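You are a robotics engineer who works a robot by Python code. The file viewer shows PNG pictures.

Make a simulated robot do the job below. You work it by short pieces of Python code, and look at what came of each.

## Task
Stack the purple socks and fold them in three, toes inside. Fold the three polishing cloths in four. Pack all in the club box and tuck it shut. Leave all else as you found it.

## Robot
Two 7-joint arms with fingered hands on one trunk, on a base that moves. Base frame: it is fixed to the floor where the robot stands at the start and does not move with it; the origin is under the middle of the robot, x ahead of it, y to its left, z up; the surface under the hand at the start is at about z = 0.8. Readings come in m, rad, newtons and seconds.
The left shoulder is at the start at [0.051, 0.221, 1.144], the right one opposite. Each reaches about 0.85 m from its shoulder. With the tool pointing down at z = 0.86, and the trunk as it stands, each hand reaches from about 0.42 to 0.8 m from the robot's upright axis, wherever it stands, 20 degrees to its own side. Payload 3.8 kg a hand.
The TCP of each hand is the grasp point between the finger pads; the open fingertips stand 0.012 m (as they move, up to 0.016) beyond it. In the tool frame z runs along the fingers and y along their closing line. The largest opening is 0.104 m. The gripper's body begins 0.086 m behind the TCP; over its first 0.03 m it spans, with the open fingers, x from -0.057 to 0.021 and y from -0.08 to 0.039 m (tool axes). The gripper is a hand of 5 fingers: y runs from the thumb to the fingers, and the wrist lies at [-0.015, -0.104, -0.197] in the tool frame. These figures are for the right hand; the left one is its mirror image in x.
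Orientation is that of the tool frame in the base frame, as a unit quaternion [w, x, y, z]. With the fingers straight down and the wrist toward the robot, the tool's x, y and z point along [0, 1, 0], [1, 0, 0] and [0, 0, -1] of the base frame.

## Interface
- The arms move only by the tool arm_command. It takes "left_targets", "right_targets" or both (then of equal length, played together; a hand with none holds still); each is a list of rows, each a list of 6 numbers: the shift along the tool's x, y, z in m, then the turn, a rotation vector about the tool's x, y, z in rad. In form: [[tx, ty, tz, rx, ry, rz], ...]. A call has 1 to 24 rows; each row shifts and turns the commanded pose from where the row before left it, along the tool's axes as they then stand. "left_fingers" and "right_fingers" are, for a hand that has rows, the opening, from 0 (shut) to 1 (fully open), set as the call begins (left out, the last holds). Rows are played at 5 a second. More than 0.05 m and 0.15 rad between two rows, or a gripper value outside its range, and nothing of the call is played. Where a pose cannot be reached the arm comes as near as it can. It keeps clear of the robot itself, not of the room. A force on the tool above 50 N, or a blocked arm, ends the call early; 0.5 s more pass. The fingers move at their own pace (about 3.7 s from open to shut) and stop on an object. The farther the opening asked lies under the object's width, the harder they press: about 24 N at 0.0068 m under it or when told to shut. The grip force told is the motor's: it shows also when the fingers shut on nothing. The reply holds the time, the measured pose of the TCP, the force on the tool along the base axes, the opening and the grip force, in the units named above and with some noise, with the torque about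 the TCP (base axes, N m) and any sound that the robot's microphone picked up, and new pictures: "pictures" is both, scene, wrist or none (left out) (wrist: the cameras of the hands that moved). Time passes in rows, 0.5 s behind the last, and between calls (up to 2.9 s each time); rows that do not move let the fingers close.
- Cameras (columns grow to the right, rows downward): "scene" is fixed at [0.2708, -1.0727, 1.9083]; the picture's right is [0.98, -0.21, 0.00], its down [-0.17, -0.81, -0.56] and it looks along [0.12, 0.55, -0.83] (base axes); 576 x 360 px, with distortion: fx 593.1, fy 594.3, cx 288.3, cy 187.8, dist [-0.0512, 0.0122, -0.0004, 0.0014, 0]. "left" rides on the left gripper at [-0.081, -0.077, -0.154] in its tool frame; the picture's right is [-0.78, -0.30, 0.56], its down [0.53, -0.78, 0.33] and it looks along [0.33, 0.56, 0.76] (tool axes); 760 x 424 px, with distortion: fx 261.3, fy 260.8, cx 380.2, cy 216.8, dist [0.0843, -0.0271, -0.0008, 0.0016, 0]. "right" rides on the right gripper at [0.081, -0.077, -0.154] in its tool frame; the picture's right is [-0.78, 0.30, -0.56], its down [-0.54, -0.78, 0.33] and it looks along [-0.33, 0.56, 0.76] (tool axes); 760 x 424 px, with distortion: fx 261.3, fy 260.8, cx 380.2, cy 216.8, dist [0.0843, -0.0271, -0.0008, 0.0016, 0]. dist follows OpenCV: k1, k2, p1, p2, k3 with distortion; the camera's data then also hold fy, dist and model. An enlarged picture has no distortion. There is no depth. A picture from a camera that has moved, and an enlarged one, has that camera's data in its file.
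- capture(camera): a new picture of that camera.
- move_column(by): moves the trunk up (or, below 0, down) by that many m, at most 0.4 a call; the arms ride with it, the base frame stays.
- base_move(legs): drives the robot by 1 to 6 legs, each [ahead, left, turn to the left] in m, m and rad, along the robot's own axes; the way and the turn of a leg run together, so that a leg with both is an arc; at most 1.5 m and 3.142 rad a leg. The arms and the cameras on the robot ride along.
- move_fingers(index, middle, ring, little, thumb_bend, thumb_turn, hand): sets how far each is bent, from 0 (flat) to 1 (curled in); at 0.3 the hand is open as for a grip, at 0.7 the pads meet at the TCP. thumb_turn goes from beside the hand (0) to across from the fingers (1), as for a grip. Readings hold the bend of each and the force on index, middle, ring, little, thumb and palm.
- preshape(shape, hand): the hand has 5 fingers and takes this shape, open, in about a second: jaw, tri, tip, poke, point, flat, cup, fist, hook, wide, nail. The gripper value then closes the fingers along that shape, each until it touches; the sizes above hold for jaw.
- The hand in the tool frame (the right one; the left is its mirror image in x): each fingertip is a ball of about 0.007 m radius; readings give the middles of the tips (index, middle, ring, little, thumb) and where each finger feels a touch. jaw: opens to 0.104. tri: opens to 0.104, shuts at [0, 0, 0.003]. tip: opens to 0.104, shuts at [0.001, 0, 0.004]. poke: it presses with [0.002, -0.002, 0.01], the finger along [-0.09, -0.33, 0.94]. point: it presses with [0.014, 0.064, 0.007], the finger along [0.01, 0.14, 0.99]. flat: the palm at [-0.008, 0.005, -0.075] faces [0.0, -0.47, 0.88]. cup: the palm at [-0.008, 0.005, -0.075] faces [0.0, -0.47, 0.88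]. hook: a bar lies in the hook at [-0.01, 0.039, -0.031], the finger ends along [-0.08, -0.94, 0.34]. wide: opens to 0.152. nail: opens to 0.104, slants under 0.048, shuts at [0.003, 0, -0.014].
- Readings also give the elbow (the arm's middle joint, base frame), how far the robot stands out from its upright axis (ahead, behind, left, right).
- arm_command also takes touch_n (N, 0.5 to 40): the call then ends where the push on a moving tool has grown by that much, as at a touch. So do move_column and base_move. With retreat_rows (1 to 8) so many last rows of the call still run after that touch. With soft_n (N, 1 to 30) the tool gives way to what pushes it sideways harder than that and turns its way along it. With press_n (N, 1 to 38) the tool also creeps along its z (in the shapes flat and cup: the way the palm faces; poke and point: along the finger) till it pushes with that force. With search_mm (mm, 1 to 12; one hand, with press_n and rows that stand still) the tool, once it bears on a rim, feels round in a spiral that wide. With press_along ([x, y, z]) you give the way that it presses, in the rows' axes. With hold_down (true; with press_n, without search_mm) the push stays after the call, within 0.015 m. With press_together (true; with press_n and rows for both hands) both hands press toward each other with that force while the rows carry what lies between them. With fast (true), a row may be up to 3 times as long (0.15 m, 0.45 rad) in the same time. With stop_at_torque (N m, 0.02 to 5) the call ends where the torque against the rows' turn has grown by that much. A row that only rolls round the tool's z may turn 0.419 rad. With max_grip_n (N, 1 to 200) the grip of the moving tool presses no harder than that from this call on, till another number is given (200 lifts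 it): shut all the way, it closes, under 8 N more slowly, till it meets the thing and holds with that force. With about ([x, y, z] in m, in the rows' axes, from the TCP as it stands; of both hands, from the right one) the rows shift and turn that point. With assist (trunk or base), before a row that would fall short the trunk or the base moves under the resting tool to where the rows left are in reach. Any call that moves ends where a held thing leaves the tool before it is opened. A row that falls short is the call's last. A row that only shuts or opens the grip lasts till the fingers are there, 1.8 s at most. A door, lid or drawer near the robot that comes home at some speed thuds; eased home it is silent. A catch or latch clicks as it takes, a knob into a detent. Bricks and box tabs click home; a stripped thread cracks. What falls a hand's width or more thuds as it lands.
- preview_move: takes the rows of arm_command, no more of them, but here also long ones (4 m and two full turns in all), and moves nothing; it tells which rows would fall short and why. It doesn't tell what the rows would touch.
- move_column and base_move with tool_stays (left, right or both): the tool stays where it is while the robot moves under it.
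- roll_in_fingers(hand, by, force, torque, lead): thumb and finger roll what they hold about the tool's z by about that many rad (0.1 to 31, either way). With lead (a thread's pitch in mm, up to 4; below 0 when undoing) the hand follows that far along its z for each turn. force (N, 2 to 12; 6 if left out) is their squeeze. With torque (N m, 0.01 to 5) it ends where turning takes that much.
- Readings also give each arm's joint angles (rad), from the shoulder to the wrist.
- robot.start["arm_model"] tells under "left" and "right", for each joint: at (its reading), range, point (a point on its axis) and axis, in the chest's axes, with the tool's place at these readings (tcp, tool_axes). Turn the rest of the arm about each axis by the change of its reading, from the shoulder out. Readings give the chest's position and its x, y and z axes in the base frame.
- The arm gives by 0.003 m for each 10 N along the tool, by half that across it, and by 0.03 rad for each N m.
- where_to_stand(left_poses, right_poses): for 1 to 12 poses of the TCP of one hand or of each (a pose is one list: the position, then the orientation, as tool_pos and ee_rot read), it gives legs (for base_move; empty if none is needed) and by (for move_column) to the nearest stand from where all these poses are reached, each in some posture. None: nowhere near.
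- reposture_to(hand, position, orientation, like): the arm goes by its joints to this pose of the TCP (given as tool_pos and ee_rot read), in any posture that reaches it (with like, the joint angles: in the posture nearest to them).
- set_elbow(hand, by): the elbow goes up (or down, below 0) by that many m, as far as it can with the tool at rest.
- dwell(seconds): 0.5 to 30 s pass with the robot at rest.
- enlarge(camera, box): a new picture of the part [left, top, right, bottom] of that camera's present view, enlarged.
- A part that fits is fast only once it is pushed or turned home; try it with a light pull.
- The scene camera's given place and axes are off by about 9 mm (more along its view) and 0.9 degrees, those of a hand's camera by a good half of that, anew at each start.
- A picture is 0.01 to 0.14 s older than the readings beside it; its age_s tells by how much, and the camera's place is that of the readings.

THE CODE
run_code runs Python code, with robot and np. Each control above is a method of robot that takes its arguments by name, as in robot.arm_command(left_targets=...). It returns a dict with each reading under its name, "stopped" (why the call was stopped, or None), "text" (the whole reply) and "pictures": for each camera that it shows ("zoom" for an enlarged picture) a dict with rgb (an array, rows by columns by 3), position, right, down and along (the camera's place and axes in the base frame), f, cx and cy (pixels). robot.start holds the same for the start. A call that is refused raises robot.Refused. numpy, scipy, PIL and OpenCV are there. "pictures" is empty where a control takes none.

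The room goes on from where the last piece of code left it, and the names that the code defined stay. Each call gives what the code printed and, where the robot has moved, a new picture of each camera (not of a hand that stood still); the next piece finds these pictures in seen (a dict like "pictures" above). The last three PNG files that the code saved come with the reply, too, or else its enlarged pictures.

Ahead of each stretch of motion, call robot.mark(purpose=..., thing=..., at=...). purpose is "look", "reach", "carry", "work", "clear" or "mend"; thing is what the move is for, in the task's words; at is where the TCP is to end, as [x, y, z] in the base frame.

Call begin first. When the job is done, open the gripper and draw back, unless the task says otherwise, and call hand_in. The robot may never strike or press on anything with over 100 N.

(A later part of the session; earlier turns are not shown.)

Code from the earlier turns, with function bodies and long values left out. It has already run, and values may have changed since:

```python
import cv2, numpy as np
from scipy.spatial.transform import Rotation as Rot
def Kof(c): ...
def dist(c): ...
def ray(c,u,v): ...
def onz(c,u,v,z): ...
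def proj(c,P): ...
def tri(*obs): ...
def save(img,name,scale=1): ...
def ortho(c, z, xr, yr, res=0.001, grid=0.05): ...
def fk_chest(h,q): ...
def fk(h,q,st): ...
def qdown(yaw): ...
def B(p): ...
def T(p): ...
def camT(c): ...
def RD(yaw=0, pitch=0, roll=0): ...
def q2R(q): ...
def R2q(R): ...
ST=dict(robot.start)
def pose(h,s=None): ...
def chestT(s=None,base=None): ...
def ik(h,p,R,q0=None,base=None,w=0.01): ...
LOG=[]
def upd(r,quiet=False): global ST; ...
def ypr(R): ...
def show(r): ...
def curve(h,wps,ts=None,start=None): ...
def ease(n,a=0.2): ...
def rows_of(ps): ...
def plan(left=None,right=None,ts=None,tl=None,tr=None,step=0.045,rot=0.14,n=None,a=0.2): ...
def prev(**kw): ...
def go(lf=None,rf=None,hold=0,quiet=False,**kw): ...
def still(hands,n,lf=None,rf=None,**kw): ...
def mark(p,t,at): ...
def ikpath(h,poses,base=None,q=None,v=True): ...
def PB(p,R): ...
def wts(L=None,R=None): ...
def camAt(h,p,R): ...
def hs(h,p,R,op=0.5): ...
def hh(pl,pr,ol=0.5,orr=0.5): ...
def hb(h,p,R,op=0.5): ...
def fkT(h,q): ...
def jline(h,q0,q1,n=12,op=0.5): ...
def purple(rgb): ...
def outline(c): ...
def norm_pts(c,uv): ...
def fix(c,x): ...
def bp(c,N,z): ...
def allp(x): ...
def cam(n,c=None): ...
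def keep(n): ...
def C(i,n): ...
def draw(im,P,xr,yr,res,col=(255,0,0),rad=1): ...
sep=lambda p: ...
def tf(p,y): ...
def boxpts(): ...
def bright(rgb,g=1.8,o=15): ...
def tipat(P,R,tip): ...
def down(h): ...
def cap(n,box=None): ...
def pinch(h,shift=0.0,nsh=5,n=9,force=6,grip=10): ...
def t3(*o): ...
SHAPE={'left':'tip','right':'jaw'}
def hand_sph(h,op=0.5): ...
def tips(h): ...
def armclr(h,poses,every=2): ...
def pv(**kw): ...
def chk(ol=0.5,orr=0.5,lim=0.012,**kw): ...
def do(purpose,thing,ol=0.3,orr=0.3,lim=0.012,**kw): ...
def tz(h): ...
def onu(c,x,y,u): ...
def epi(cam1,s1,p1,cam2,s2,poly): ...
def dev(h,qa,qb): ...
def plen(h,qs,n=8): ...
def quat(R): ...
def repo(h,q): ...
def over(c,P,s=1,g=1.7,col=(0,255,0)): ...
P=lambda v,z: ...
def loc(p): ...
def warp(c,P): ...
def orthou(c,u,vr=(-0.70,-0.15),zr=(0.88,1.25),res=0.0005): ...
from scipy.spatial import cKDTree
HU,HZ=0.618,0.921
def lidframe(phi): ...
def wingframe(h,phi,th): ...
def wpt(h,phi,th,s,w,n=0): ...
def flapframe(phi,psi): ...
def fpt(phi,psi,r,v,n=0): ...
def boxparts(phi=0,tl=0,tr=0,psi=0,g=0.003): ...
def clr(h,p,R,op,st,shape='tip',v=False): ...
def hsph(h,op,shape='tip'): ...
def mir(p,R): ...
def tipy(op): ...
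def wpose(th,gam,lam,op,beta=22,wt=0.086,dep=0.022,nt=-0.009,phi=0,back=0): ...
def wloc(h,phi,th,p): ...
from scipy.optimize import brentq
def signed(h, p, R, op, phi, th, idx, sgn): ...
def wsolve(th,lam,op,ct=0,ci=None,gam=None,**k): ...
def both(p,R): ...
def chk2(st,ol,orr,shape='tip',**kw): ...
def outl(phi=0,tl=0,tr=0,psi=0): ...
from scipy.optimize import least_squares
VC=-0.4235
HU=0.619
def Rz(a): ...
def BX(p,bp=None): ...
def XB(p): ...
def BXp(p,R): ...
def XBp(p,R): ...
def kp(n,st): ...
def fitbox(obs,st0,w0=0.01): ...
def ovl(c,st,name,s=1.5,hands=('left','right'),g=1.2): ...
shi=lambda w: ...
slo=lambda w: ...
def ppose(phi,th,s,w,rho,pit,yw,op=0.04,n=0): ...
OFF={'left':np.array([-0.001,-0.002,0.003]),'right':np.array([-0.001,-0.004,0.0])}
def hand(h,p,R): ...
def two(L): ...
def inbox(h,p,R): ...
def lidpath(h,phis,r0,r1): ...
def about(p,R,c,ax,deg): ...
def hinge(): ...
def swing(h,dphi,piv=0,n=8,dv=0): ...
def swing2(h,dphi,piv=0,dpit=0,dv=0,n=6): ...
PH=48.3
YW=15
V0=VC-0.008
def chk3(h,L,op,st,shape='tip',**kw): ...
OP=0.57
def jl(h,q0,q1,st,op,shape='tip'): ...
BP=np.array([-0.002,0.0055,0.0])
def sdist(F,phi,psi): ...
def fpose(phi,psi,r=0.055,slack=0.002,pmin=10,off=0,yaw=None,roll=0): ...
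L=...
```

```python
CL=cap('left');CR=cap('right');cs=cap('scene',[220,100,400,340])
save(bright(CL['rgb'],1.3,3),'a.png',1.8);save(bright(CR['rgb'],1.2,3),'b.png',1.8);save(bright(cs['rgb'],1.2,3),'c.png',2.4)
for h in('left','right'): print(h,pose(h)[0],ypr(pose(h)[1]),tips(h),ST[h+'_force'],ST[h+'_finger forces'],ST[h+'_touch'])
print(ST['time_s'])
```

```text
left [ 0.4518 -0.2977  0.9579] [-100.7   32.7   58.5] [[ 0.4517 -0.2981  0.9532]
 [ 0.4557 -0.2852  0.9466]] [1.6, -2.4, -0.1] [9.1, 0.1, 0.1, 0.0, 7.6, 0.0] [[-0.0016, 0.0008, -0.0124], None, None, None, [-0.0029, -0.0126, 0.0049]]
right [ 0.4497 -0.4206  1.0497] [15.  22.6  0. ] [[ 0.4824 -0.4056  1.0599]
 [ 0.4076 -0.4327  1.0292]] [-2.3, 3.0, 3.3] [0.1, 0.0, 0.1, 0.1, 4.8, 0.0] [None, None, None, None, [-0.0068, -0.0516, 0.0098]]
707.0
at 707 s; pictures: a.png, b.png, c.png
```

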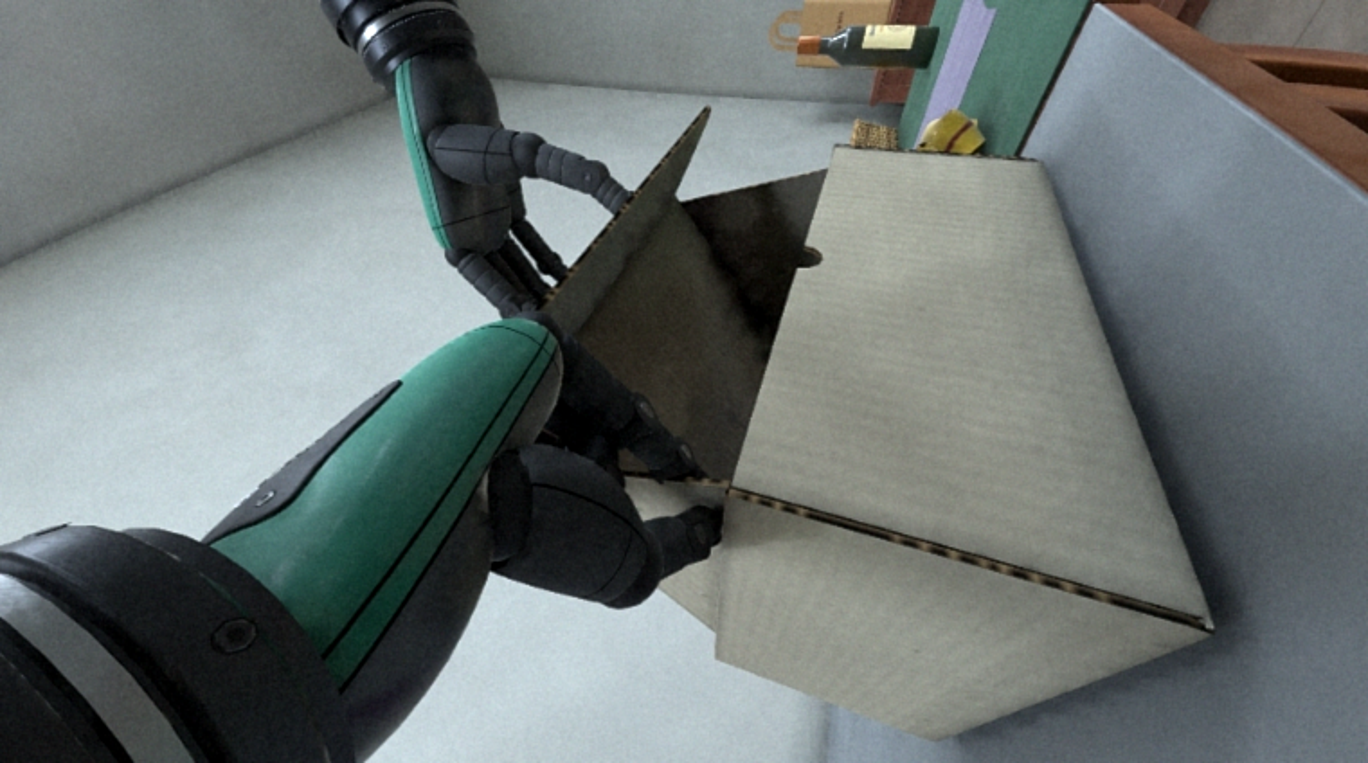

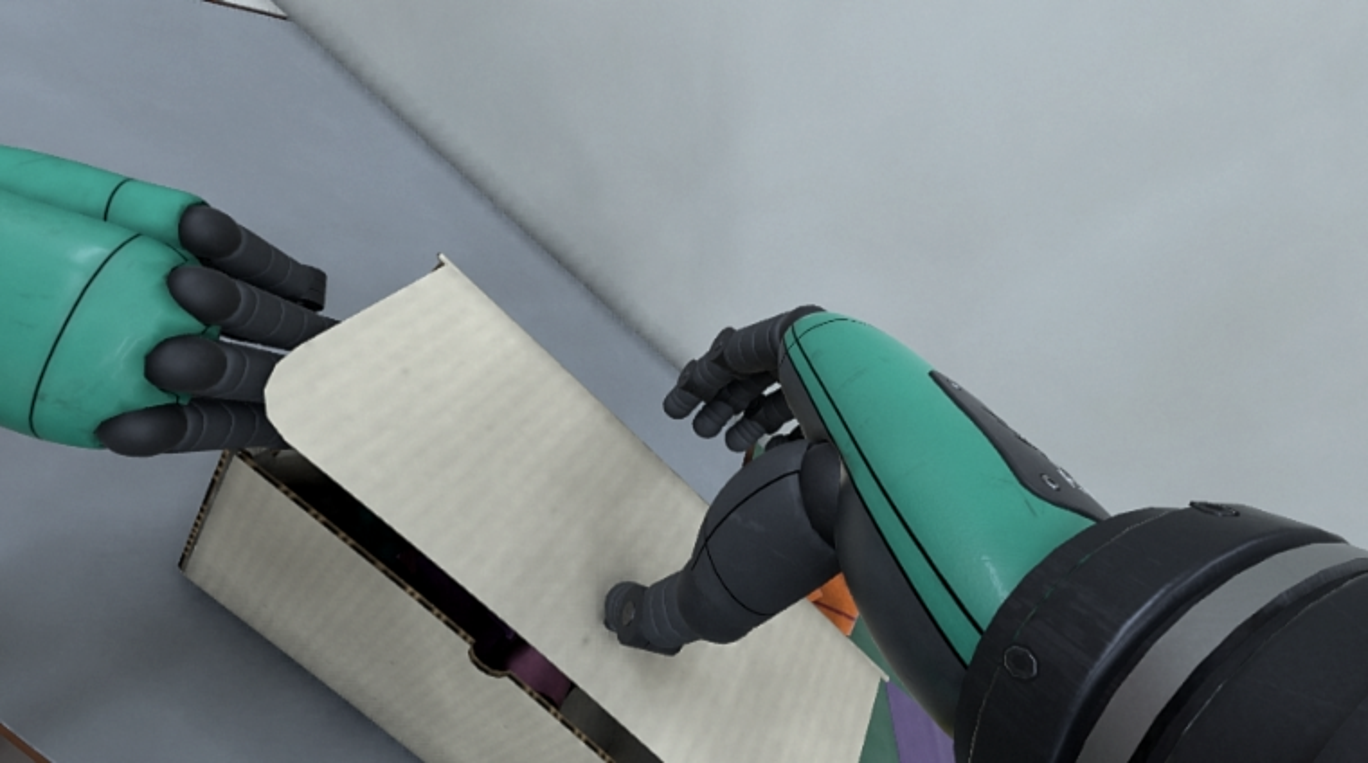

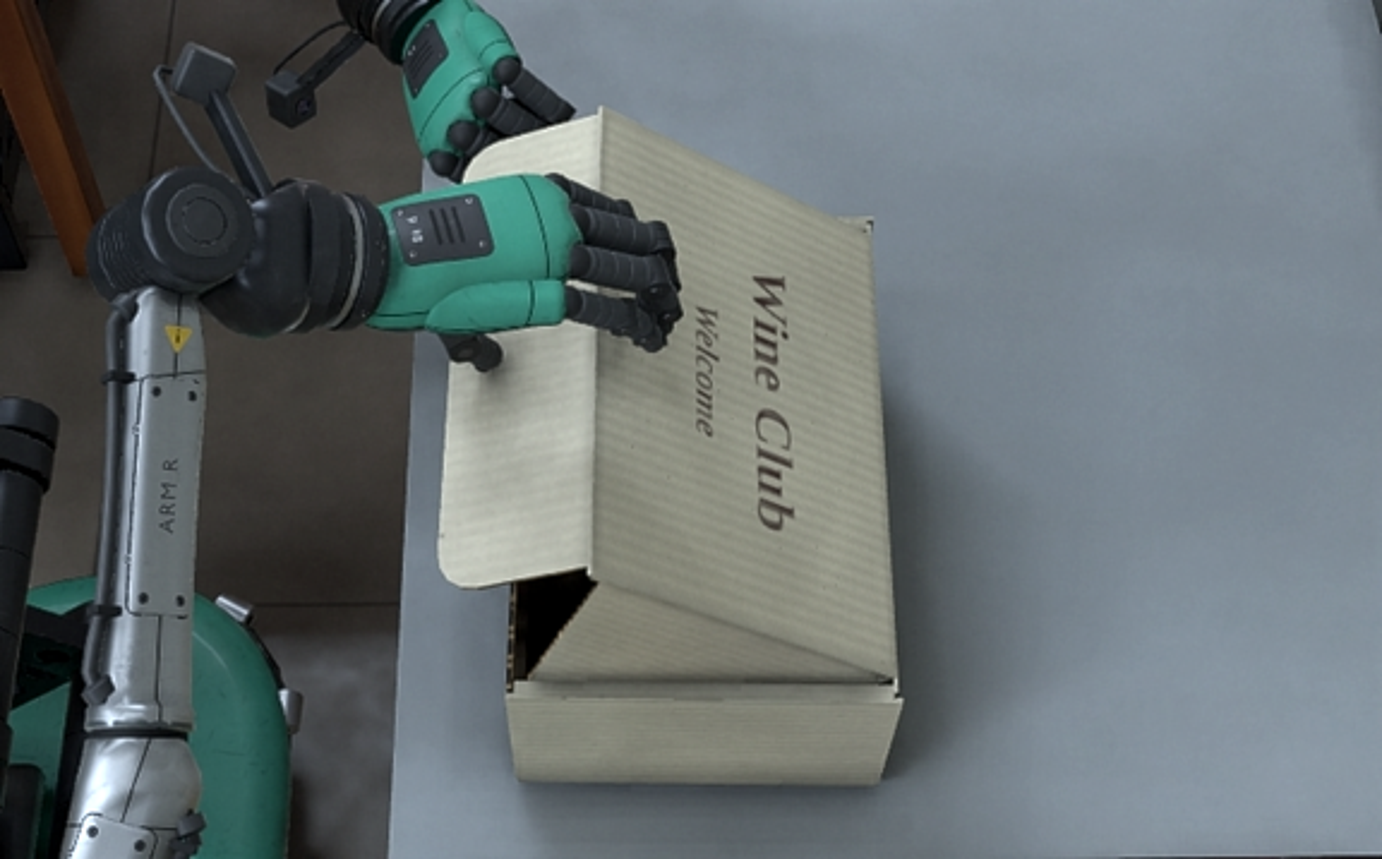

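```python
def kp2(n,st):
    if n.endswith('0'): p=kp(n[:2],st).copy();p[2]=0.80;return p
    return kp(n,st)
def fit6(obs,st0):
    def X(p,x):
        Q=Rot.from_euler('ZYX',[x[2],x[4],x[3]],degrees=True).as_matrix();c=np.array([0.521,-0.568,0.80]);return Q@(p-c)+c+[x[0],x[1],x[5]]
    x0=np.r_[BP,0,0,0,st0[0],st0[3]];sc=np.array([0.02,0.02,5,5,3,0.003,30,30])
    def f(x):
        r=[]
        for n,c,s,u,v in obs:
            o,d=ray(c,u/s,v/s);e=X(kp2(n,[x[6],90,90,x[7]]),x)-o;r+=list(e-(e@d)*d)
        return np.r_[np.array(r)/0.002,(x-x0)/sc*0.3]
    s=least_squares(f,x0,x_scale=sc);e=np.linalg.norm(f(s.x)[:-8].reshape(-1,3),axis=1)*2
    print('dx,dy,yaw,roll,pitch,dz',s.x[:6].round(4),'phi,psi',s.x[6:].round(1),'res',[(o[0],round(float(a),1)) for o,a in zip(obs,e)])
    print({n:X(kp2(n,[s.x[6],90,90,s.x[7]]),s.x).round(3) for n in('LF0','LR0','RF0','RR0','cl','cr','fl','fr')});return s.x,X
k=2.4
obs=[('RF',cs,k,508,697),('RR',cs,k,903,698),('RF0',cs,k,519,779),('RR0',cs,k,881,780),('LR',cs,k,873,216),('cr',cs,k,592,574),('cl',cs,k,602,108),('fr',cs,k,447,578),
('RF',CL,1.8,836,146),('RF0',CL,1.8,1040,161),('LF',CL,1.8,729,490),('LF0',CL,1.8,1213,630),('LR',CL,1.8,716,658),('LR0',CL,1.8,935,740),('fr',CL,1.8,708,108),('cr',CL,1.8,680,200),
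('cl',CR,1.8,442,256),('cr',CR,1.8,886,679),('LF',CR,1.8,226,451),('LF0',CR,1.8,180,566),('fl',CR,1.8,268,400)]
x6,X6=fit6(obs,[55,90,90,52])
```

```text
dx,dy,yaw,roll,pitch,dz [-0.0043  0.0058 -0.9993  2.1973 -0.2194  0.004 ] phi,psi [54. 58.] res [('RF', 1.3), ('RR', 2.6), ('RF0', 1.9), ('RR0', 3.3), ('LR', 2.7), ('cr', 2.1), ('cl', 3.9), ('fr', 1.0), ('RF', 1.5), ('RF0', 2.4), ('LF', 2.0), ('LF0', 1.7), ('LR', 5.7), ('LR0', 6.1), ('fr', 1.2), ('cr', 3.4), ('cl', 7.1), ('cr', 3.0), ('LF', 4.8), ('LF0', 4.4), ('fl', 3.2)]
{'LF0': array([ 0.424, -0.272,  0.815]), 'LR0': array([ 0.618, -0.275,  0.815]), 'RF0': array([ 0.419, -0.56 ,  0.804]), 'RR0': array([ 0.613, -0.564,  0.804]), 'cl': array([ 0.465, -0.296,  1.047]), 'cr': array([ 0.46 , -0.556,  1.037]), 'fl': array([ 0.398, -0.302,  1.019]), 'fr': array([ 0.394, -0.545,  1.01 ])}
at 707 s; pictures: none, as the robot has not moved
```

```python
HZ=0.924;BP=np.array([-0.004,0.005,-0.9]);PH=54;V0=-0.425;THY=-0.049
_w=[]
for z in np.arange(0.80,0.9191,0.004).tolist()+[0.921]:
    _w+=[(u,v,z) for u in np.arange(0.425,0.619,0.004) for v in(-0.567,-0.559,-0.288,-0.280)]+[(u,v,z) for u in(0.425,0.618) for v in np.arange(-0.567,-0.28,0.004)]
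WALL=cKDTree(np.array(_w))
def fpose(phi,psi,r=0.055,slack=0.002,pmin=10,off=0,yaw=None,roll=0):
    yaw=YW if yaw is None else yaw
    tp=fpt(phi,psi,r,V0,-0.009-off)
    def mk(pt):
        R=RD(yaw,pt,roll);return tp-R@np.array([0,THY,0.002]),R
    def gap(pt):
        p,R=mk(pt);F=np.array([[0.006,0.0367,0.004],[-0.011,0.0374,0.0045],[-0.0264,0.037,0]])@R.T+p
        return sdist(F,phi,psi).min()-0.009-slack
    for pt in np.arange(pmin,90,0.25):
        if gap(pt)>=0: return mk(pt)
for ph,ps in[(54,58),(54,66),(54,74),(54,85),(55,98),(57,110),(63,110),(69,110)]:
    p,R=fpose(ph,ps,r=0.056,pmin=5);idx=p+R@[0.006,0.0367,0.004]
    print(ph,ps,hand('right',p,R)[0].round(3),ypr(R),'idx s %.3f'%((idx-[HU,VC,HZ])@lidframe(ph)[0]))
pl,Rl=pose('left');pl2,Rl2=about(pl,Rl,np.array([0.52,-0.562,0.80]),[1,0,0],-2.2);print(pl2-pl)
S=hsph('left',0.03);S[:7,1]-=np.linspace(0.008,0,7)
for dp in(0,6):
    a,b_=about(pl2,Rl2,tips('left').mean(0)+pl2-pl,Rl2[:,0],-dp);p,R=inbox('left',a,b_);Aa=S[:,:3]@R.T+p
    out=[]
    for ps in range(58,115,8):
        d=cKDTree(boxparts(PH,90,90,ps)['flap']).query(Aa)[0]-S[:,3]-0.002;out.append((ps,round(float(d.min()),3),int(d.argmin())))
    print(dp,out)
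c1=cap('left',[330,215,430,310]);c2=cap('right',[90,110,250,290])
```

```text
54 58 [ 0.452 -0.41   1.031] [15.   6.5  0. ] idx s 0.166
54 66 [ 0.454 -0.411  1.027] [15. 11.  0.] idx s 0.165
54 74 [ 0.456 -0.411  1.023] [15.  14.7 -0. ] idx s 0.162
54 85 [ 0.461 -0.411  1.017] [15.  18.5  0. ] idx s 0.156
55 98 [ 0.468 -0.412  1.007] [15.  21.5  0. ] idx s 0.146
57 110 [ 0.477 -0.412  0.995] [15. 22. -0.] idx s 0.132
63 110 [ 0.47  -0.412  0.98 ] [15.  27.5 -0. ] idx s 0.132
69 110 [ 0.465 -0.413  0.965] [15. 33.  0.] idx s 0.131
[ 0.      0.0059 -0.0103]
0 [(58, 0.014, 29), (66, 0.011, 11), (74, 0.006, 5), (82, 0.002, 4), (90, -0.005, 4), (98, -0.001, 4), (106, 0.001, 2), (114, 0.004, 1)]
6 [(58, 0.023, 29), (66, 0.017, 5), (74, 0.012, 5), (82, 0.004, 4), (90, -0.001, 4), (98, 0.003, 4), (106, 0.004, 2), (114, 0.005, 1)]
at 707 s; pictures: 1206_zoom.png, 1207_zoom.png
```

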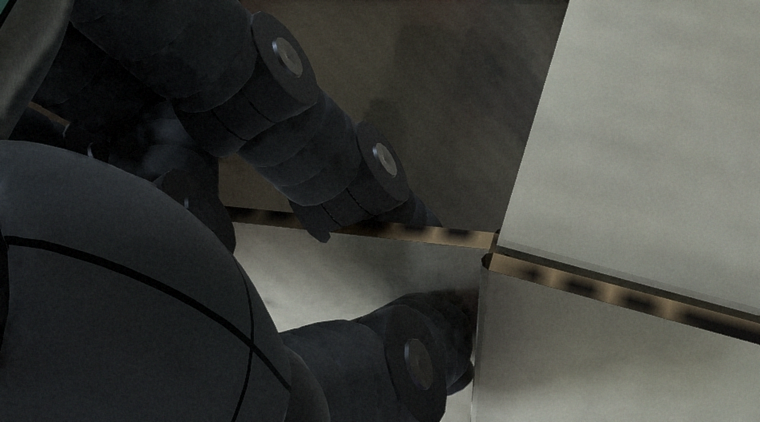

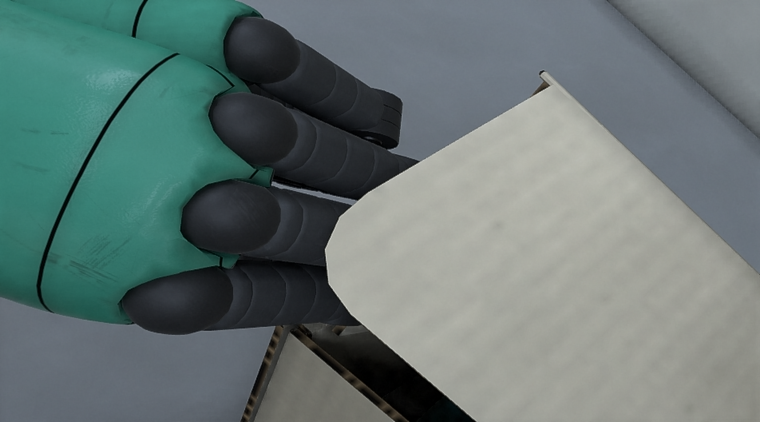

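```python
a,b_=about(pl2,Rl2,tips('left').mean(0)+pl2-pl,Rl2[:,0],-4)
A=dict(left=[(a+[0,-0.001,0.0005],b_)],right=[hand('right',*fpose(54,74,r=0.056,pmin=22))])
mark('work','club box',A['right'][-1][0])
r=go(**A,n=5)
print(np.array(ST['right_fingertips']),ST['right_touch'],ST['right_joint angles'])
CL=cap('left');CR=cap('right');cs=cap('scene',[220,100,400,340])
ovl(CL,(54,90,90,74),'a.png');ovl(CR,(54,90,90,74),'b.png');ovl(cs,(54,90,90,74),'c.png',2)
```

```text
t 708.5 stopped: None
  left [ 0.451  -0.2922  0.9485] [-105.1   36.7   61.3] F [ 0.5 -0.5  0.1] w 0.004 g 6.9 ff [9.1, 0.0, 0.0, 0.0, 13.2, 0.0]
  right [ 0.4545 -0.4129  1.0283] [13.9 22.1 -0.2] F [-0.8  0.1  3.1] w 0.0768 g 1.5 ff [0.0, 0.0, 0.0, 0.1, 3.5, 0.0]
  > left joints allow a turn about the tool's z of: [4.189, -1.92]
  > right joints allow a turn about the tool's z of: [0.698, -4.189]
[[ 0.006   0.0367  0.0042]
 [-0.0112  0.0374  0.0045]
 [-0.0264  0.0372 -0.0005]
 [-0.0438  0.0403 -0.0119]
 [-0.0022 -0.0535  0.0011]] [None, None, None, None, [-0.0061, -0.0546, 0.0079]] [1.29, 0.588, -1.204, 2.222, 0.403, -1.511, 1.173]
at 709 s; pictures: scene, right, left, a.png, b.png, c.png
```

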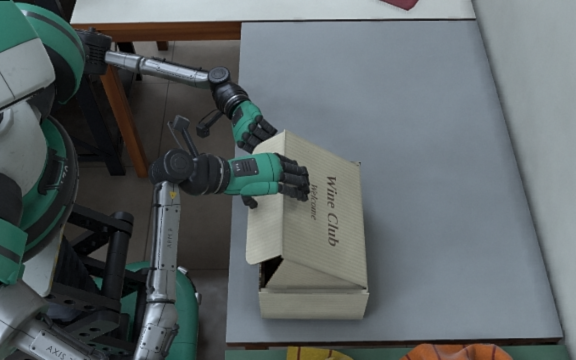

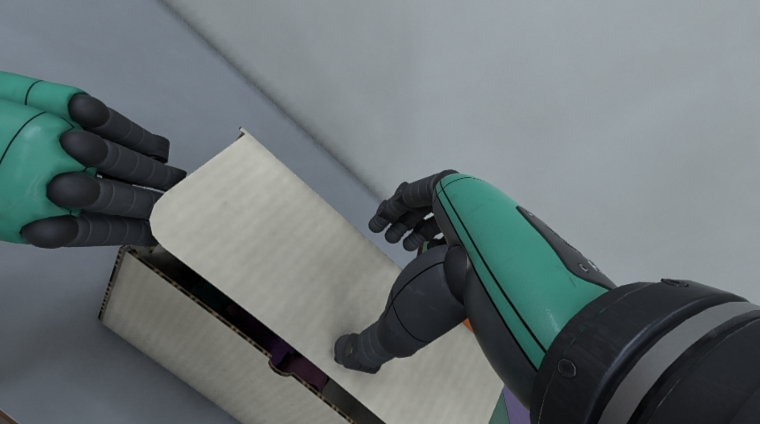

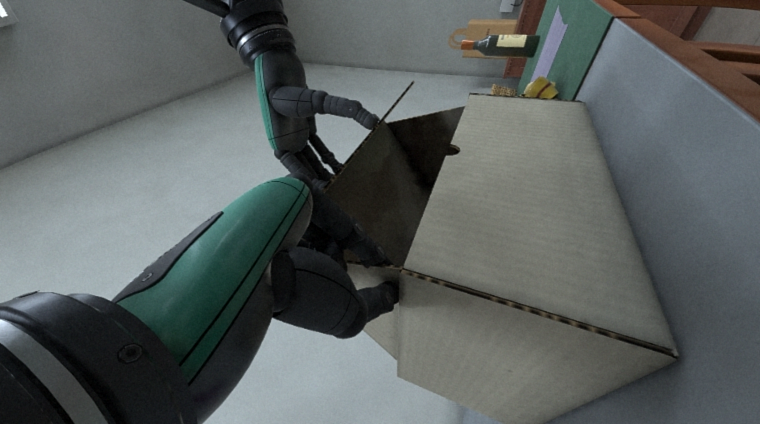

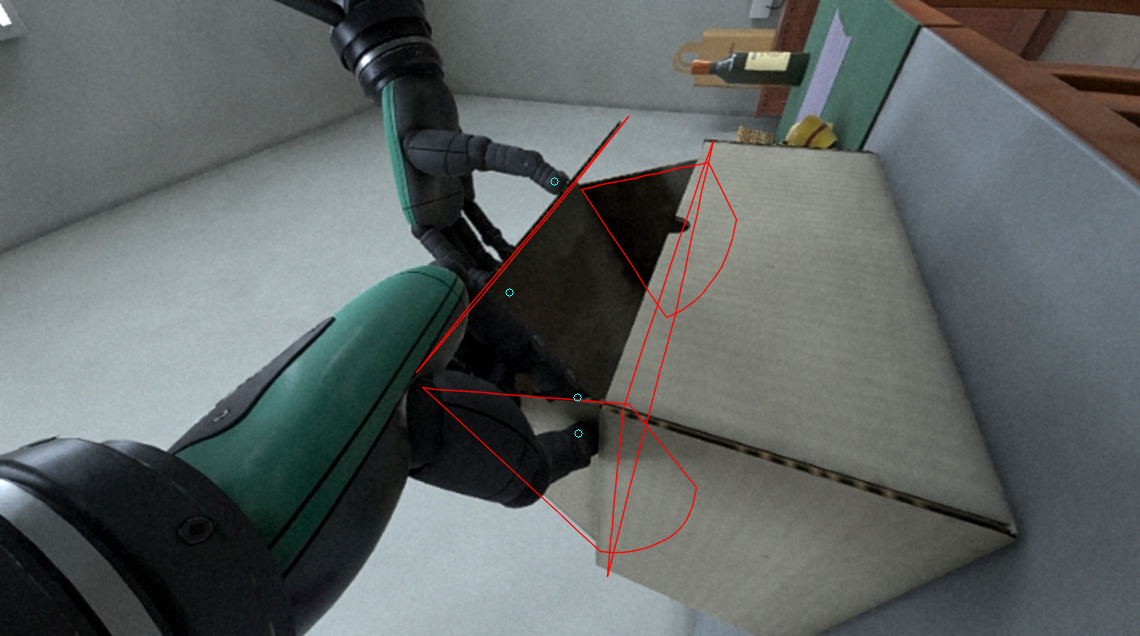

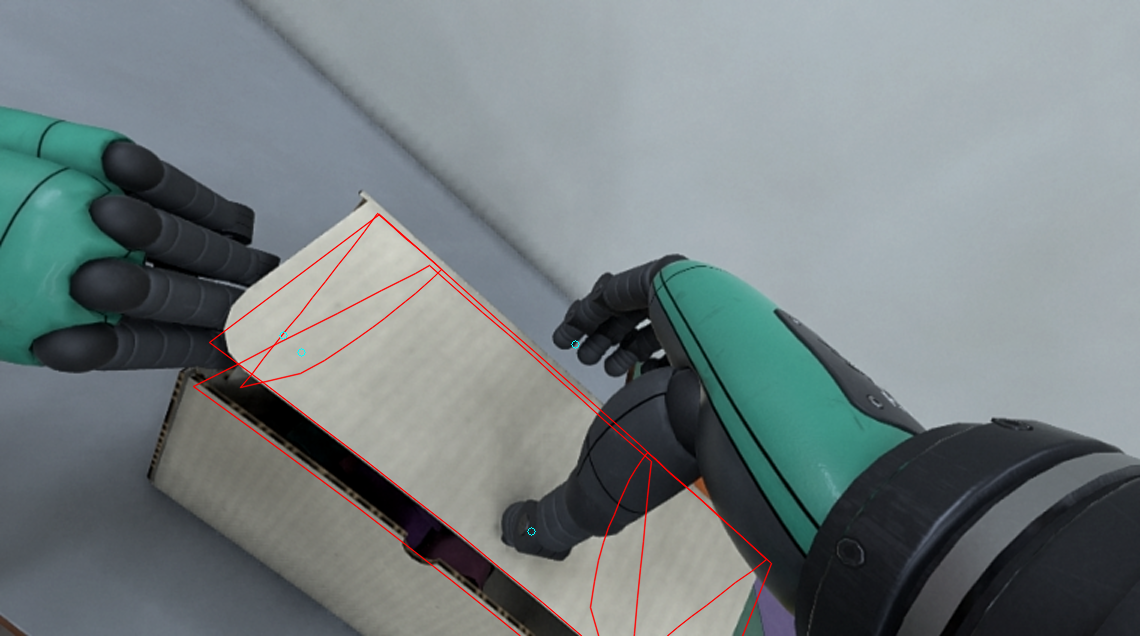

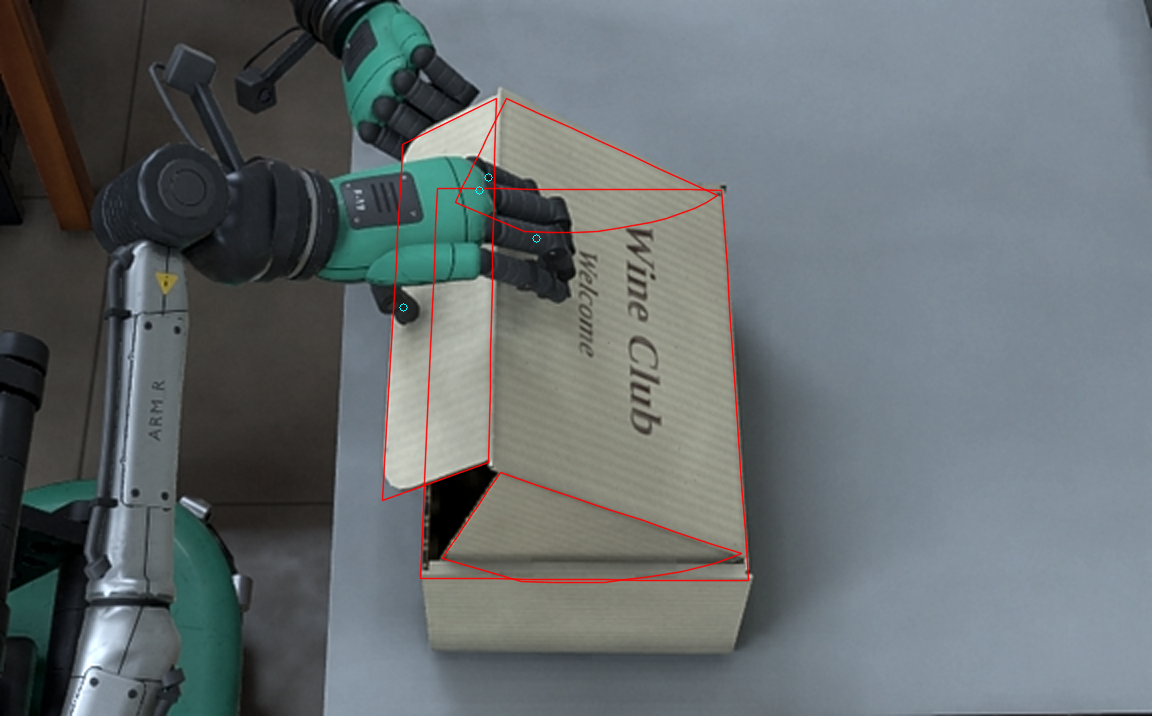

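```python
for l in LOG[-5:]:
    if 'right_bend' in l: print(l['time_s'],l['right_shape'],l['right_bend'],l['right_grasp_force'],l['right_finger forces'],l['right_force'],l['right_moment'],l['right_fingertips'][4])
print(r['text'])
p,R=pose('right');th=XB(tips('right')[1]-OFF['right']);o,ef,nf=flapframe(54,74);print('thumb r,n',(th-o)@ef,(th-o)@nf,th)
c1=cap('left',[240,40,440,200])
```

```text
699.6 tip [0.47, 0.93, 0.95, 0.96, 0.47, 1.0] 0.0 [0.0, 0.0, 0.0, 0.0, 0.0, 0.0] [-0.1, 0.9, -1.1] [0.0, -0.06, -0.08] [-0.0002, -0.0371, 0.0029]
701.8 tip [0.47, 0.93, 0.95, 0.96, 0.47, 1.0] 0.0 [0.1, 0.0, 0.0, 0.1, 0.1, 0.0] [0.0, 0.9, -0.5] [-0.09, -0.05, -0.09] [-0.0002, -0.0371, 0.0029]
703.1 fingers [0.47, 0.77, 0.8, 0.81, 0.47, 1.0] 0.1 [0.0, 0.1, 0.0, 0.1, 0.0, 0.0] [0.1, 1.0, -0.7] [-0.09, -0.05, -0.08] [0.0006, -0.0382, 0.0026]
707.0 fingers [0.47, 0.47, 0.47, 0.5, 0.4, 1.0] 2.4 [0.1, 0.0, 0.1, 0.1, 4.8, 0.0] [-2.3, 3.0, 3.3] [-0.01, 0.18, -0.22] [-0.0008, -0.0484, 0.0021]
708.5 fingers [0.47, 0.47, 0.47, 0.47, 0.38, 1.0] 1.5 [0.0, 0.0, 0.0, 0.1, 3.5, 0.0] [-0.8, 0.3, 3.1] [-0.08, 0.15, -0.08] [-0.0022, -0.0535, 0.0011]
time_s: 708.5
left_tool_pos: [0.3843, -0.3756, 0.9485]
left_ee_rot: [0.375, 0.832, -0.031, 0.409]
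left_force: [0.4, -0.6, 0.1]
left_moment: [0.15, -0.03, 0.13]
left_grip_width: 0.004
left_grasp_force: 6.9
left_shape: tip
left_bend: [0.72, 1.0, 1.0, 1.0, 0.63, 1.0]
left_finger forces: [9.1, 0.0, 0.0, 0.0, 13.2, 0.0]
left_fingertips: [[-0.004, -0.0014, 0.003], [0.0083, -0.0013, -0.059], [0.0254, -0.0039, -0.0641], [0.0368, -0.0052, -0.0701], [0.0011, -0.0172, 0.0022]]
left_touch: [[-0.0013, 0.002, -0.0117], -, -, -, [-0.0023, -0.0159, 0.0051]]
left_joint angles: [0.031, 0.827, -0.18, 1.995, 2.334, -0.635, -2.281]
left_elbow: [0.023, 0.005, 0.9661]
right_tool_pos: [0.3639, -0.4946, 1.0283]
right_ee_rot: [0.134, 0.679, 0.709, 0.137]
right_force: [-0.8, 0.3, 3.1]
right_moment: [-0.08, 0.15, -0.08]
right_grip_width: 0.0768
right_grasp_force: 1.5
right_shape: fingers
right_bend: [0.47, 0.47, 0.47, 0.47, 0.38, 1.0]
right_finger forces: [0.0, 0.0, 0.0, 0.1, 3.5, 0.0]
right_fingertips: [[0.006, 0.0367, 0.0042], [-0.0112, 0.0374, 0.0045], [-0.0264, 0.0372, -0.0005], [-0.0438, 0.0403, -0.0119], [-0.0022, -0.0535, 0.0011]]
right_touch: [-, -, -, -, [-0.0061, -0.0546, 0.0079]]
right_joint angles: [1.29, 0.588, -1.204, 2.222, 0.403, -1.511, 1.173]
right_elbow: [0.0969, -0.817, 1.079]
left joints allow a turn about the tool's z of: [4.189, -1.92]
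right joints allow a turn about the tool's z of: [0.698, -4.189]
trunk travel left (down, up): [-0.247, 0.209]
robot x, y, heading: [-0.1144, -0.4129, -0.195]
stands out: [0.54, 0.37, 0.51, 0.42]
chest position: [-0.1113, -0.4095, 1.1742]
chest axes: [[0.9748, -0.1904, -0.1164], [0.1917, 0.9814, 0.0001], [0.1143, -0.0224, 0.9932]]
thumb r,n 0.05923491319982469 -0.010100365769486622 [ 0.4124 -0.4296  1.0072]
at 709 s; pictures: 1213_zoom.png
```

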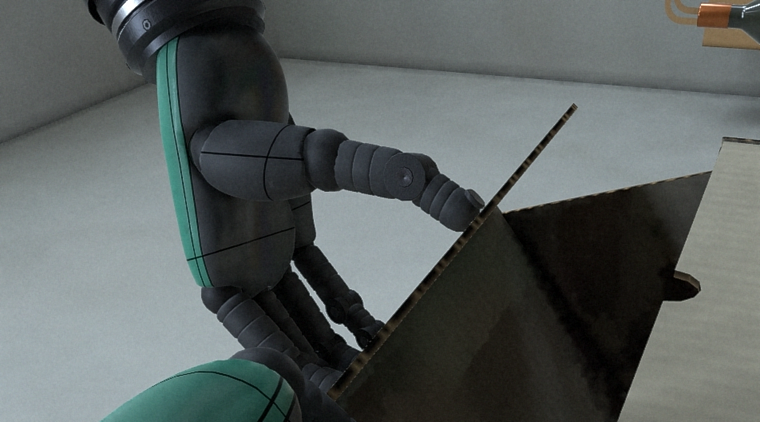

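```python
def hsph(h,op,shape='tip'):
    old=SHAPE[h];SHAPE[h]=shape;S=hand_sph(h,op);SHAPE[h]=old
    if shape=='tip':
        S[13:17,2]-=0.006;S[19:23,2]-=0.013;S[19:23,0]*=0.92
    return S
ST0=(53.5,90,90,74)
pl,Rl=pose('left');print(Rl.round(2),tips('left'))
def lidpress(h,phi,s,v,R,gap=0,tip=(0,0.0148,0.004)):
    es,en=lidframe(phi);q=np.array([HU,v,HZ])+es*s-en*(0.009+gap)
    q=BX(q)+OFF[h];return q-R@np.array(tip),R
RL=RD(-72,20,5)
W=[(pl+[-0.001,0,0.003],Rl),(pl+[-0.022,0.003,0.008],Rl),(pl+[-0.036,0.022,0.012],RD(-103,36,57)),(pl+[-0.03,0.062,0.035],RD(-95,32,42)),(np.array([0.46,-0.228,1.04]),RD(-82,25,20)),(np.array([0.50,-0.285,1.052]),RD(-74,21,8)),lidpress('left',53.5,0.135,-0.335,RL,gap=0.012)]
TS=[0.12,0.25,0.37,0.53,0.72,0.87,1.0]
chk3('left',W,0.15,ST0,ts=TS,n=20);pv(left=W,ts=TS,n=20)
RW,PS=plan(left=W,ts=TS,n=20);o_=ikpath('left',PS['left'][::2])
print('hh',min(hh(a,pose('right'),0.15,0.7) for a in PS['left']))
```

```text
[[ 0.6  -0.21  0.77]
 [ 0.38 -0.77 -0.51]
 [ 0.7   0.6  -0.38]] [[ 0.4512 -0.2942  0.9437]
 [ 0.4569 -0.2796  0.9381]]
left 20 rows
   lid [0.04, 0.04, 0.039, 0.039, 0.039, 0.043, 0.052, 0.061, 0.068, 0.073, 0.072, 0.062, 0.046, 0.036, 0.032, 0.019, 0.017, 0.012, 0.006, 0.0, -0.002]
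   wl [-0.005, -0.005, -0.005, -0.005, -0.005, -0.004, 0.0, 0.012, 0.021, 0.028, 0.04, 0.043, 0.04, 0.037, 0.032, 0.019, 0.017, 0.012, 0.009, 0.008, 0.009]
   wr [0.236, 0.236, 0.236, 0.236, 0.236, 0.237, 0.239, 0.247, 0.26, 0.278, 0.295, 0.299, 0.299, 0.299, 0.294, 0.268, 0.243, 0.228, 0.218, 0.212, 0.21]
   flap [0.008, 0.008, 0.007, 0.006, 0.005, 0.0, 0.004, 0.01, 0.017, 0.026, 0.037, 0.039, 0.039, 0.04, 0.037, 0.025, 0.029, 0.031, 0.03, 0.024, 0.023]
   wall [0.005, 0.005, 0.005, 0.006, 0.008, 0.01, 0.013, 0.015, 0.022, 0.038, 0.056, 0.069, 0.089, 0.107, 0.114, 0.111, 0.11, 0.103, 0.093, 0.086, 0.083]
20 rows: every row is in reach
left [ 0.451  -0.2922  0.9485] [-105.1   36.7   61.3] err 0.0000 0.000 [ 0.03  0.83 -0.18  1.99  2.33 -0.64 -2.28] elb [0.02 0.01 0.97] wr [ 0.33 -0.11  0.97]
left [ 0.4509 -0.2922  0.9491] [-105.1   36.7   61.3] err 0.0000 0.000 [ 0.03  0.83 -0.18  1.99  2.33 -0.64 -2.28] elb [0.02 0.01 0.97] wr [ 0.33 -0.11  0.97]
left [ 0.4498 -0.2922  0.9517] [-105.1   36.7   61.3] err 0.0000 0.000 [ 0.03  0.83 -0.18  2.    2.33 -0.63 -2.28] elb [0.02 0.01 0.97] wr [ 0.33 -0.11  0.98]
left [ 0.429  -0.2892  0.9565] [-105.1   36.7   61.3] err 0.0000 0.000 [-0.07  0.86 -0.1   2.08  2.35 -0.62 -2.28] elb [0.   0.02 0.97] wr [ 0.31 -0.1   0.98]
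left [ 0.415  -0.2692  0.9608] [-102.9   35.9   56.7] err 0.0000 0.000 [-0.17  0.94 -0.    2.12  2.38 -0.63 -2.21] elb [-0.01  0.03  1.  ] wr [ 0.3  -0.08  1.  ]
left [ 0.4192 -0.2335  0.9778] [-96.8  32.9  45.2] err 0.0000 0.000 [-0.18  1.16  0.1   2.11  2.42 -0.65 -1.99] elb [0.   0.07 1.05] wr [ 0.31 -0.05  1.05]
left [ 0.4364 -0.2286  1.0134] [-88.6  28.5  30.8] err 0.0000 0.000 [ 0.21  1.33 -0.14  2.07  2.29 -0.7  -1.52] elb [0.04 0.08 1.1 ] wr [ 0.34 -0.05  1.12]
left [ 0.4679 -0.2325  1.0436] [-80.1  24.1  17.1] err 0.0000 0.000 [ 0.74  1.14 -0.42  1.91  1.97 -1.01 -1.02] elb [0.11 0.06 1.08] wr [ 0.4  -0.07  1.18]
left [ 0.5008 -0.2865  1.0519] [-73.9  20.9   7.8] err 0.0000 0.000 [ 1.02  0.9  -0.62  1.77  1.76 -1.13 -0.72] elb [0.18 0.02 1.07] wr [ 0.44 -0.13  1.2 ]
left [ 0.5124 -0.3111  1.0337] [-72.2  20.1   5.2] err 0.0000 0.000 [ 1.05  0.82 -0.69  1.71  1.69 -1.12 -0.67] elb [ 0.19 -0.    1.06] wr [ 0.46 -0.15  1.18]
left [ 0.5143 -0.3176  1.0229] [-72.  20.   5.] err 0.0000 0.000 [ 1.04  0.8  -0.7   1.71  1.68 -1.1  -0.67] elb [ 0.2  -0.    1.06] wr [ 0.46 -0.16  1.17]
hh 0.048313258053632326
at 709 s; pictures: scene
```

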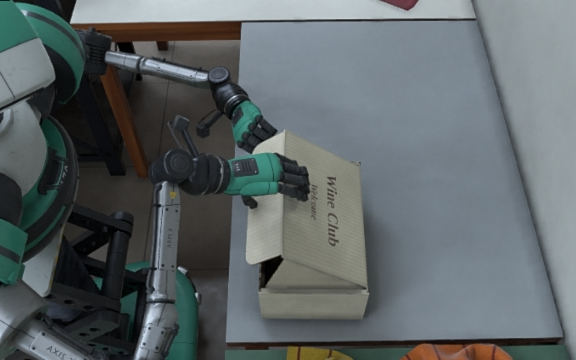

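```python
W=[(pl+[-0.001,0,0.003],Rl),(pl+[-0.021,0.011,0.008],RD(-107,39,62)),(pl+[-0.034,0.030,0.014],RD(-104,38,57)),(pl+[-0.026,0.064,0.038],RD(-95,32,42)),(np.array([0.46,-0.228,1.045]),RD(-82,25,20)),(np.array([0.497,-0.28,1.058]),RD(-74,21,8))]
TS=[0.14,0.29,0.42,0.60,0.82,1.0]
chk3('left',W,0.15,ST0,ts=TS,n=17)
if pv(left=W,ts=TS,n=17):
    mark('reach','club box',np.array([0.51,-0.33,1.015]))
    r=go(left=W,ts=TS,n=17,lf=0.15)
    print(ST['left_joint angles'],np.array(ST['right_fingertips'])[4],np.array(ST['left_fingertips'])[[0,4]])
    CL=cap('left');CR=cap('right');cs=cap('scene',[220,100,400,340])
    ovl(CL,ST0,'a.png');ovl(CR,ST0,'b.png');ovl(cs,ST0,'c.png',2)
```

```text
left 17 rows
   lid [0.04, 0.039, 0.039, 0.039, 0.04, 0.049, 0.06, 0.069, 0.073, 0.071, 0.064, 0.049, 0.037, 0.036, 0.028, 0.024, 0.025, 0.023]
   wl [-0.005, -0.005, -0.005, -0.005, -0.004, 0.001, 0.01, 0.019, 0.026, 0.038, 0.043, 0.041, 0.038, 0.037, 0.028, 0.024, 0.025, 0.023]
   wr [0.236, 0.236, 0.236, 0.236, 0.236, 0.242, 0.25, 0.262, 0.276, 0.293, 0.3, 0.3, 0.299, 0.299, 0.286, 0.267, 0.255, 0.251]
   flap [0.008, 0.008, 0.007, 0.006, 0.004, 0.003, 0.012, 0.018, 0.025, 0.035, 0.041, 0.04, 0.04, 0.041, 0.033, 0.028, 0.031, 0.031]
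   wall [0.005, 0.005, 0.005, 0.007, 0.008, 0.01, 0.014, 0.022, 0.035, 0.054, 0.067, 0.085, 0.106, 0.118, 0.12, 0.118, 0.117, 0.116]
17 rows: every row is in reach
t 713.5 stopped: None
  left [ 0.4969 -0.2799  1.0579] [-74.2  21.4   8. ] F [ 0.6 -0.7 -0.7] w 0.0168 g 0.0 ff [0.0, 0.0, 0.0, 0.0, 0.0, 0.0]
  right [ 0.455  -0.4121  1.0265] [13.9 22.2 -0.2] F [-1.6  1.6  0.5] w 0.0988 g 0.8 ff [0.0, 0.0, 0.0, 0.0, 1.7, 0.1]
  > left joints allow a turn about the tool's z of: [2.443, -3.316]
[1.026, 0.934, -0.63, 1.78, 1.798, -1.119, -0.735] [-0.004  -0.0763 -0.0053] [[ 0.      0.0154  0.0035]
 [-0.0001 -0.0156  0.0039]]
at 714 s; pictures: scene, right, left, a.png, b.png, c.png
```

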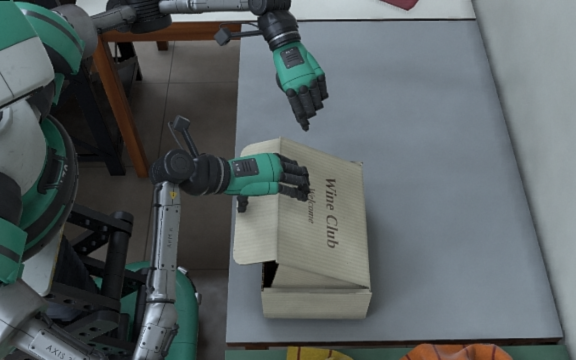

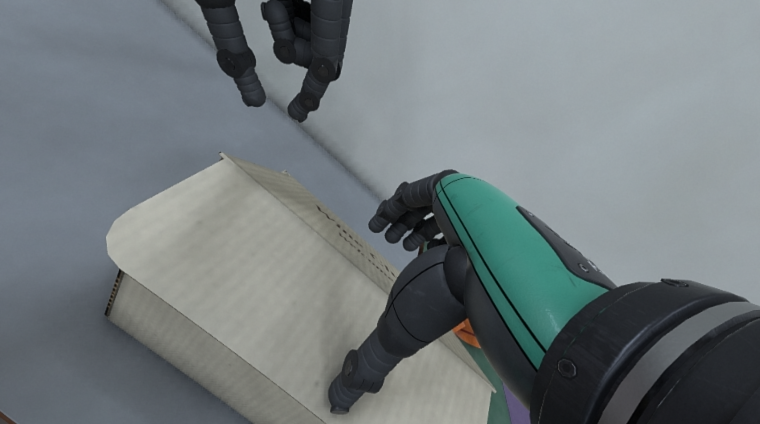

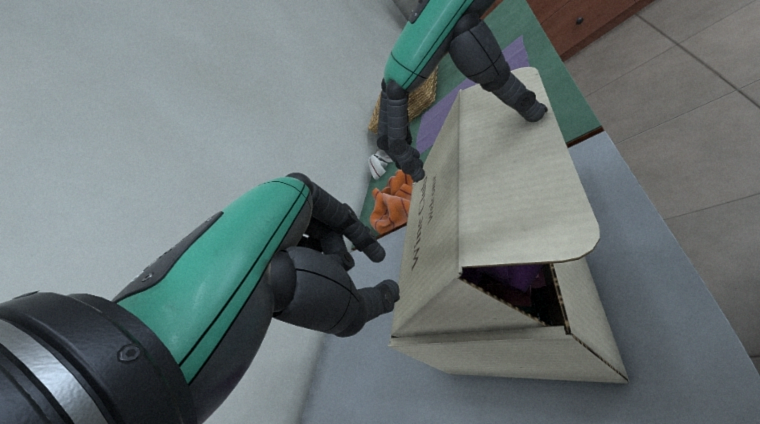

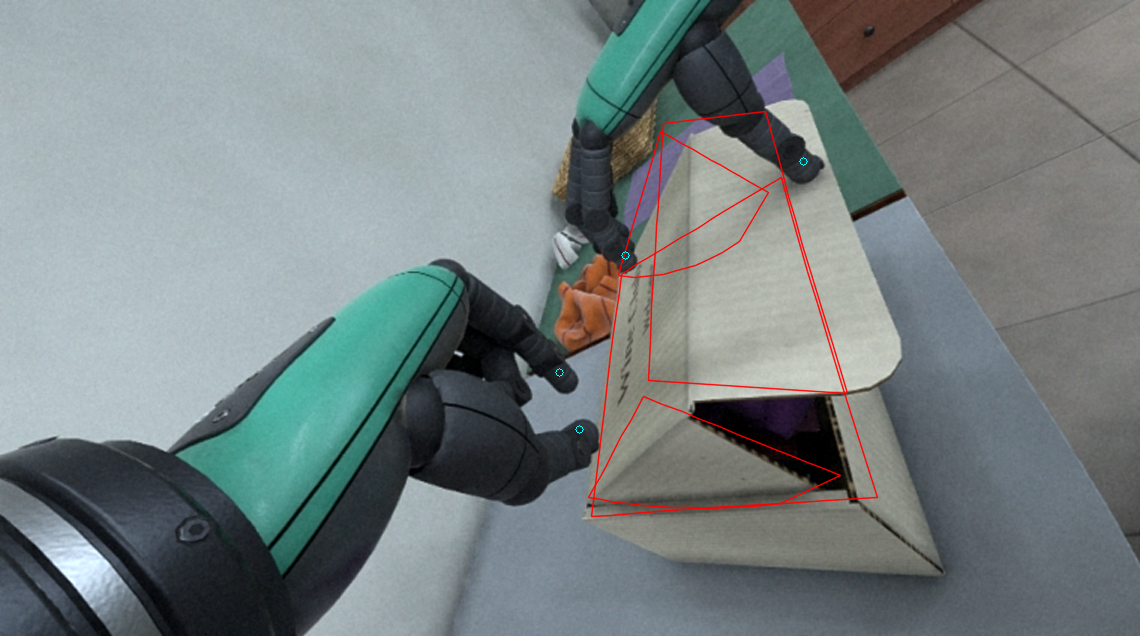

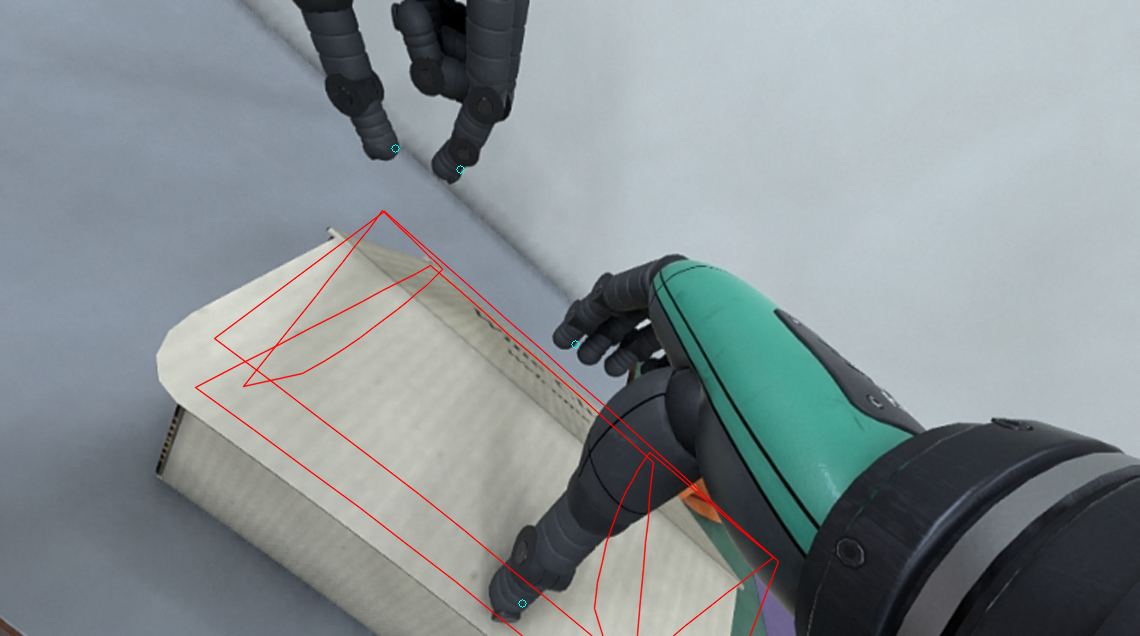

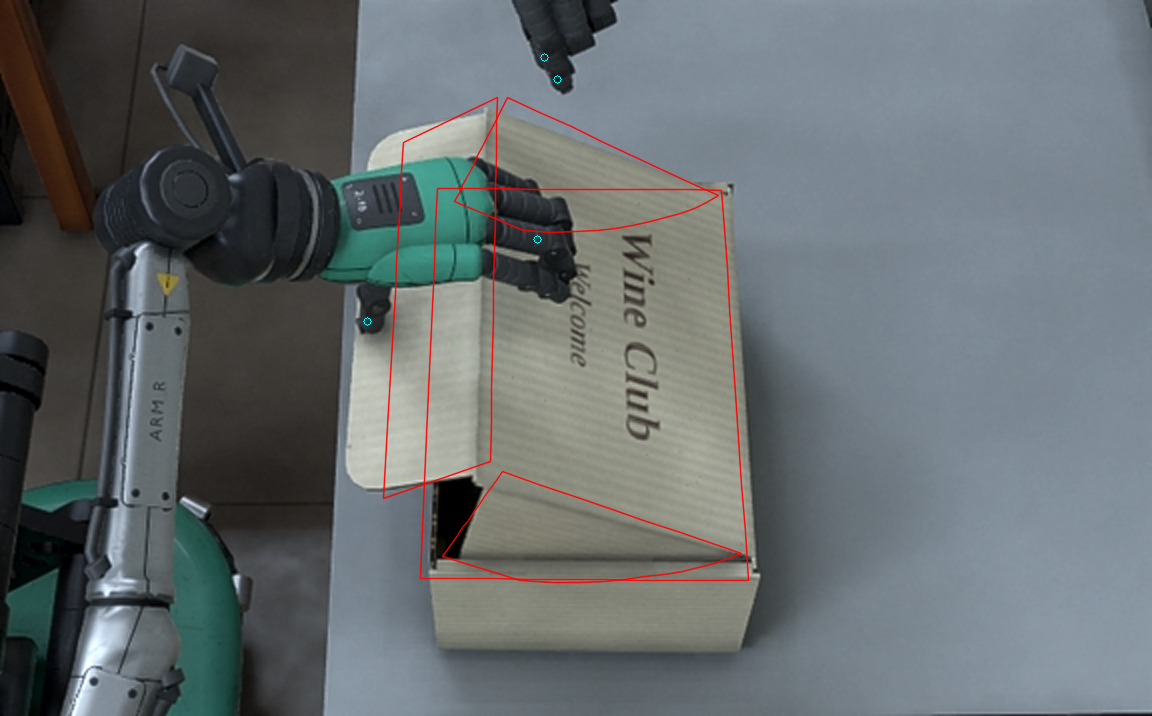

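```python
mark('mend','club box',pose('right')[0])
r=upd(robot.preshape(shape='jaw',hand='right'))
print(np.array(ST['right_fingertips']),ST['right_touch'],ST['right_bend'],ST['right_shape'])
CL=cap('left');CR=cap('right');cs=cap('scene',[220,100,400,340])
save(bright(CL['rgb'],1.3,3),'a.png',1.8);save(bright(CR['rgb'],1.2,3),'b.png',1.8);save(bright(cs['rgb'],1.2,3),'c.png',2.4)
```

```text
t 714.5 stopped: None
  left [ 0.4968 -0.28    1.0578] [-74.2  21.4   8. ] F [ 0.7 -0.4 -0.8] w 0.0168 g 0.0 ff [0.1, 0.0, 0.0, 0.1, 0.1, 0.0]
  right [ 0.4549 -0.4126  1.0267] [13.9 22.2 -0.2] F [-1.7  0.1  0.7] w 0.096 g 0.0 ff [0.0, 0.1, 0.0, 0.0, 2.1, 0.0]
[[ 0.0065  0.0582  0.0024]
 [-0.0117  0.059   0.0037]
 [-0.0271  0.0573  0.0002]
 [-0.0429  0.0552 -0.018 ]
 [-0.0011 -0.0629  0.0003]] [None, None, None, None, [-0.0018, -0.0628, 0.0066]] [0.3, 0.3, 0.32, 0.33, 0.34, 0.98] jaw
at 715 s; pictures: scene, a.png, b.png, c.png
```

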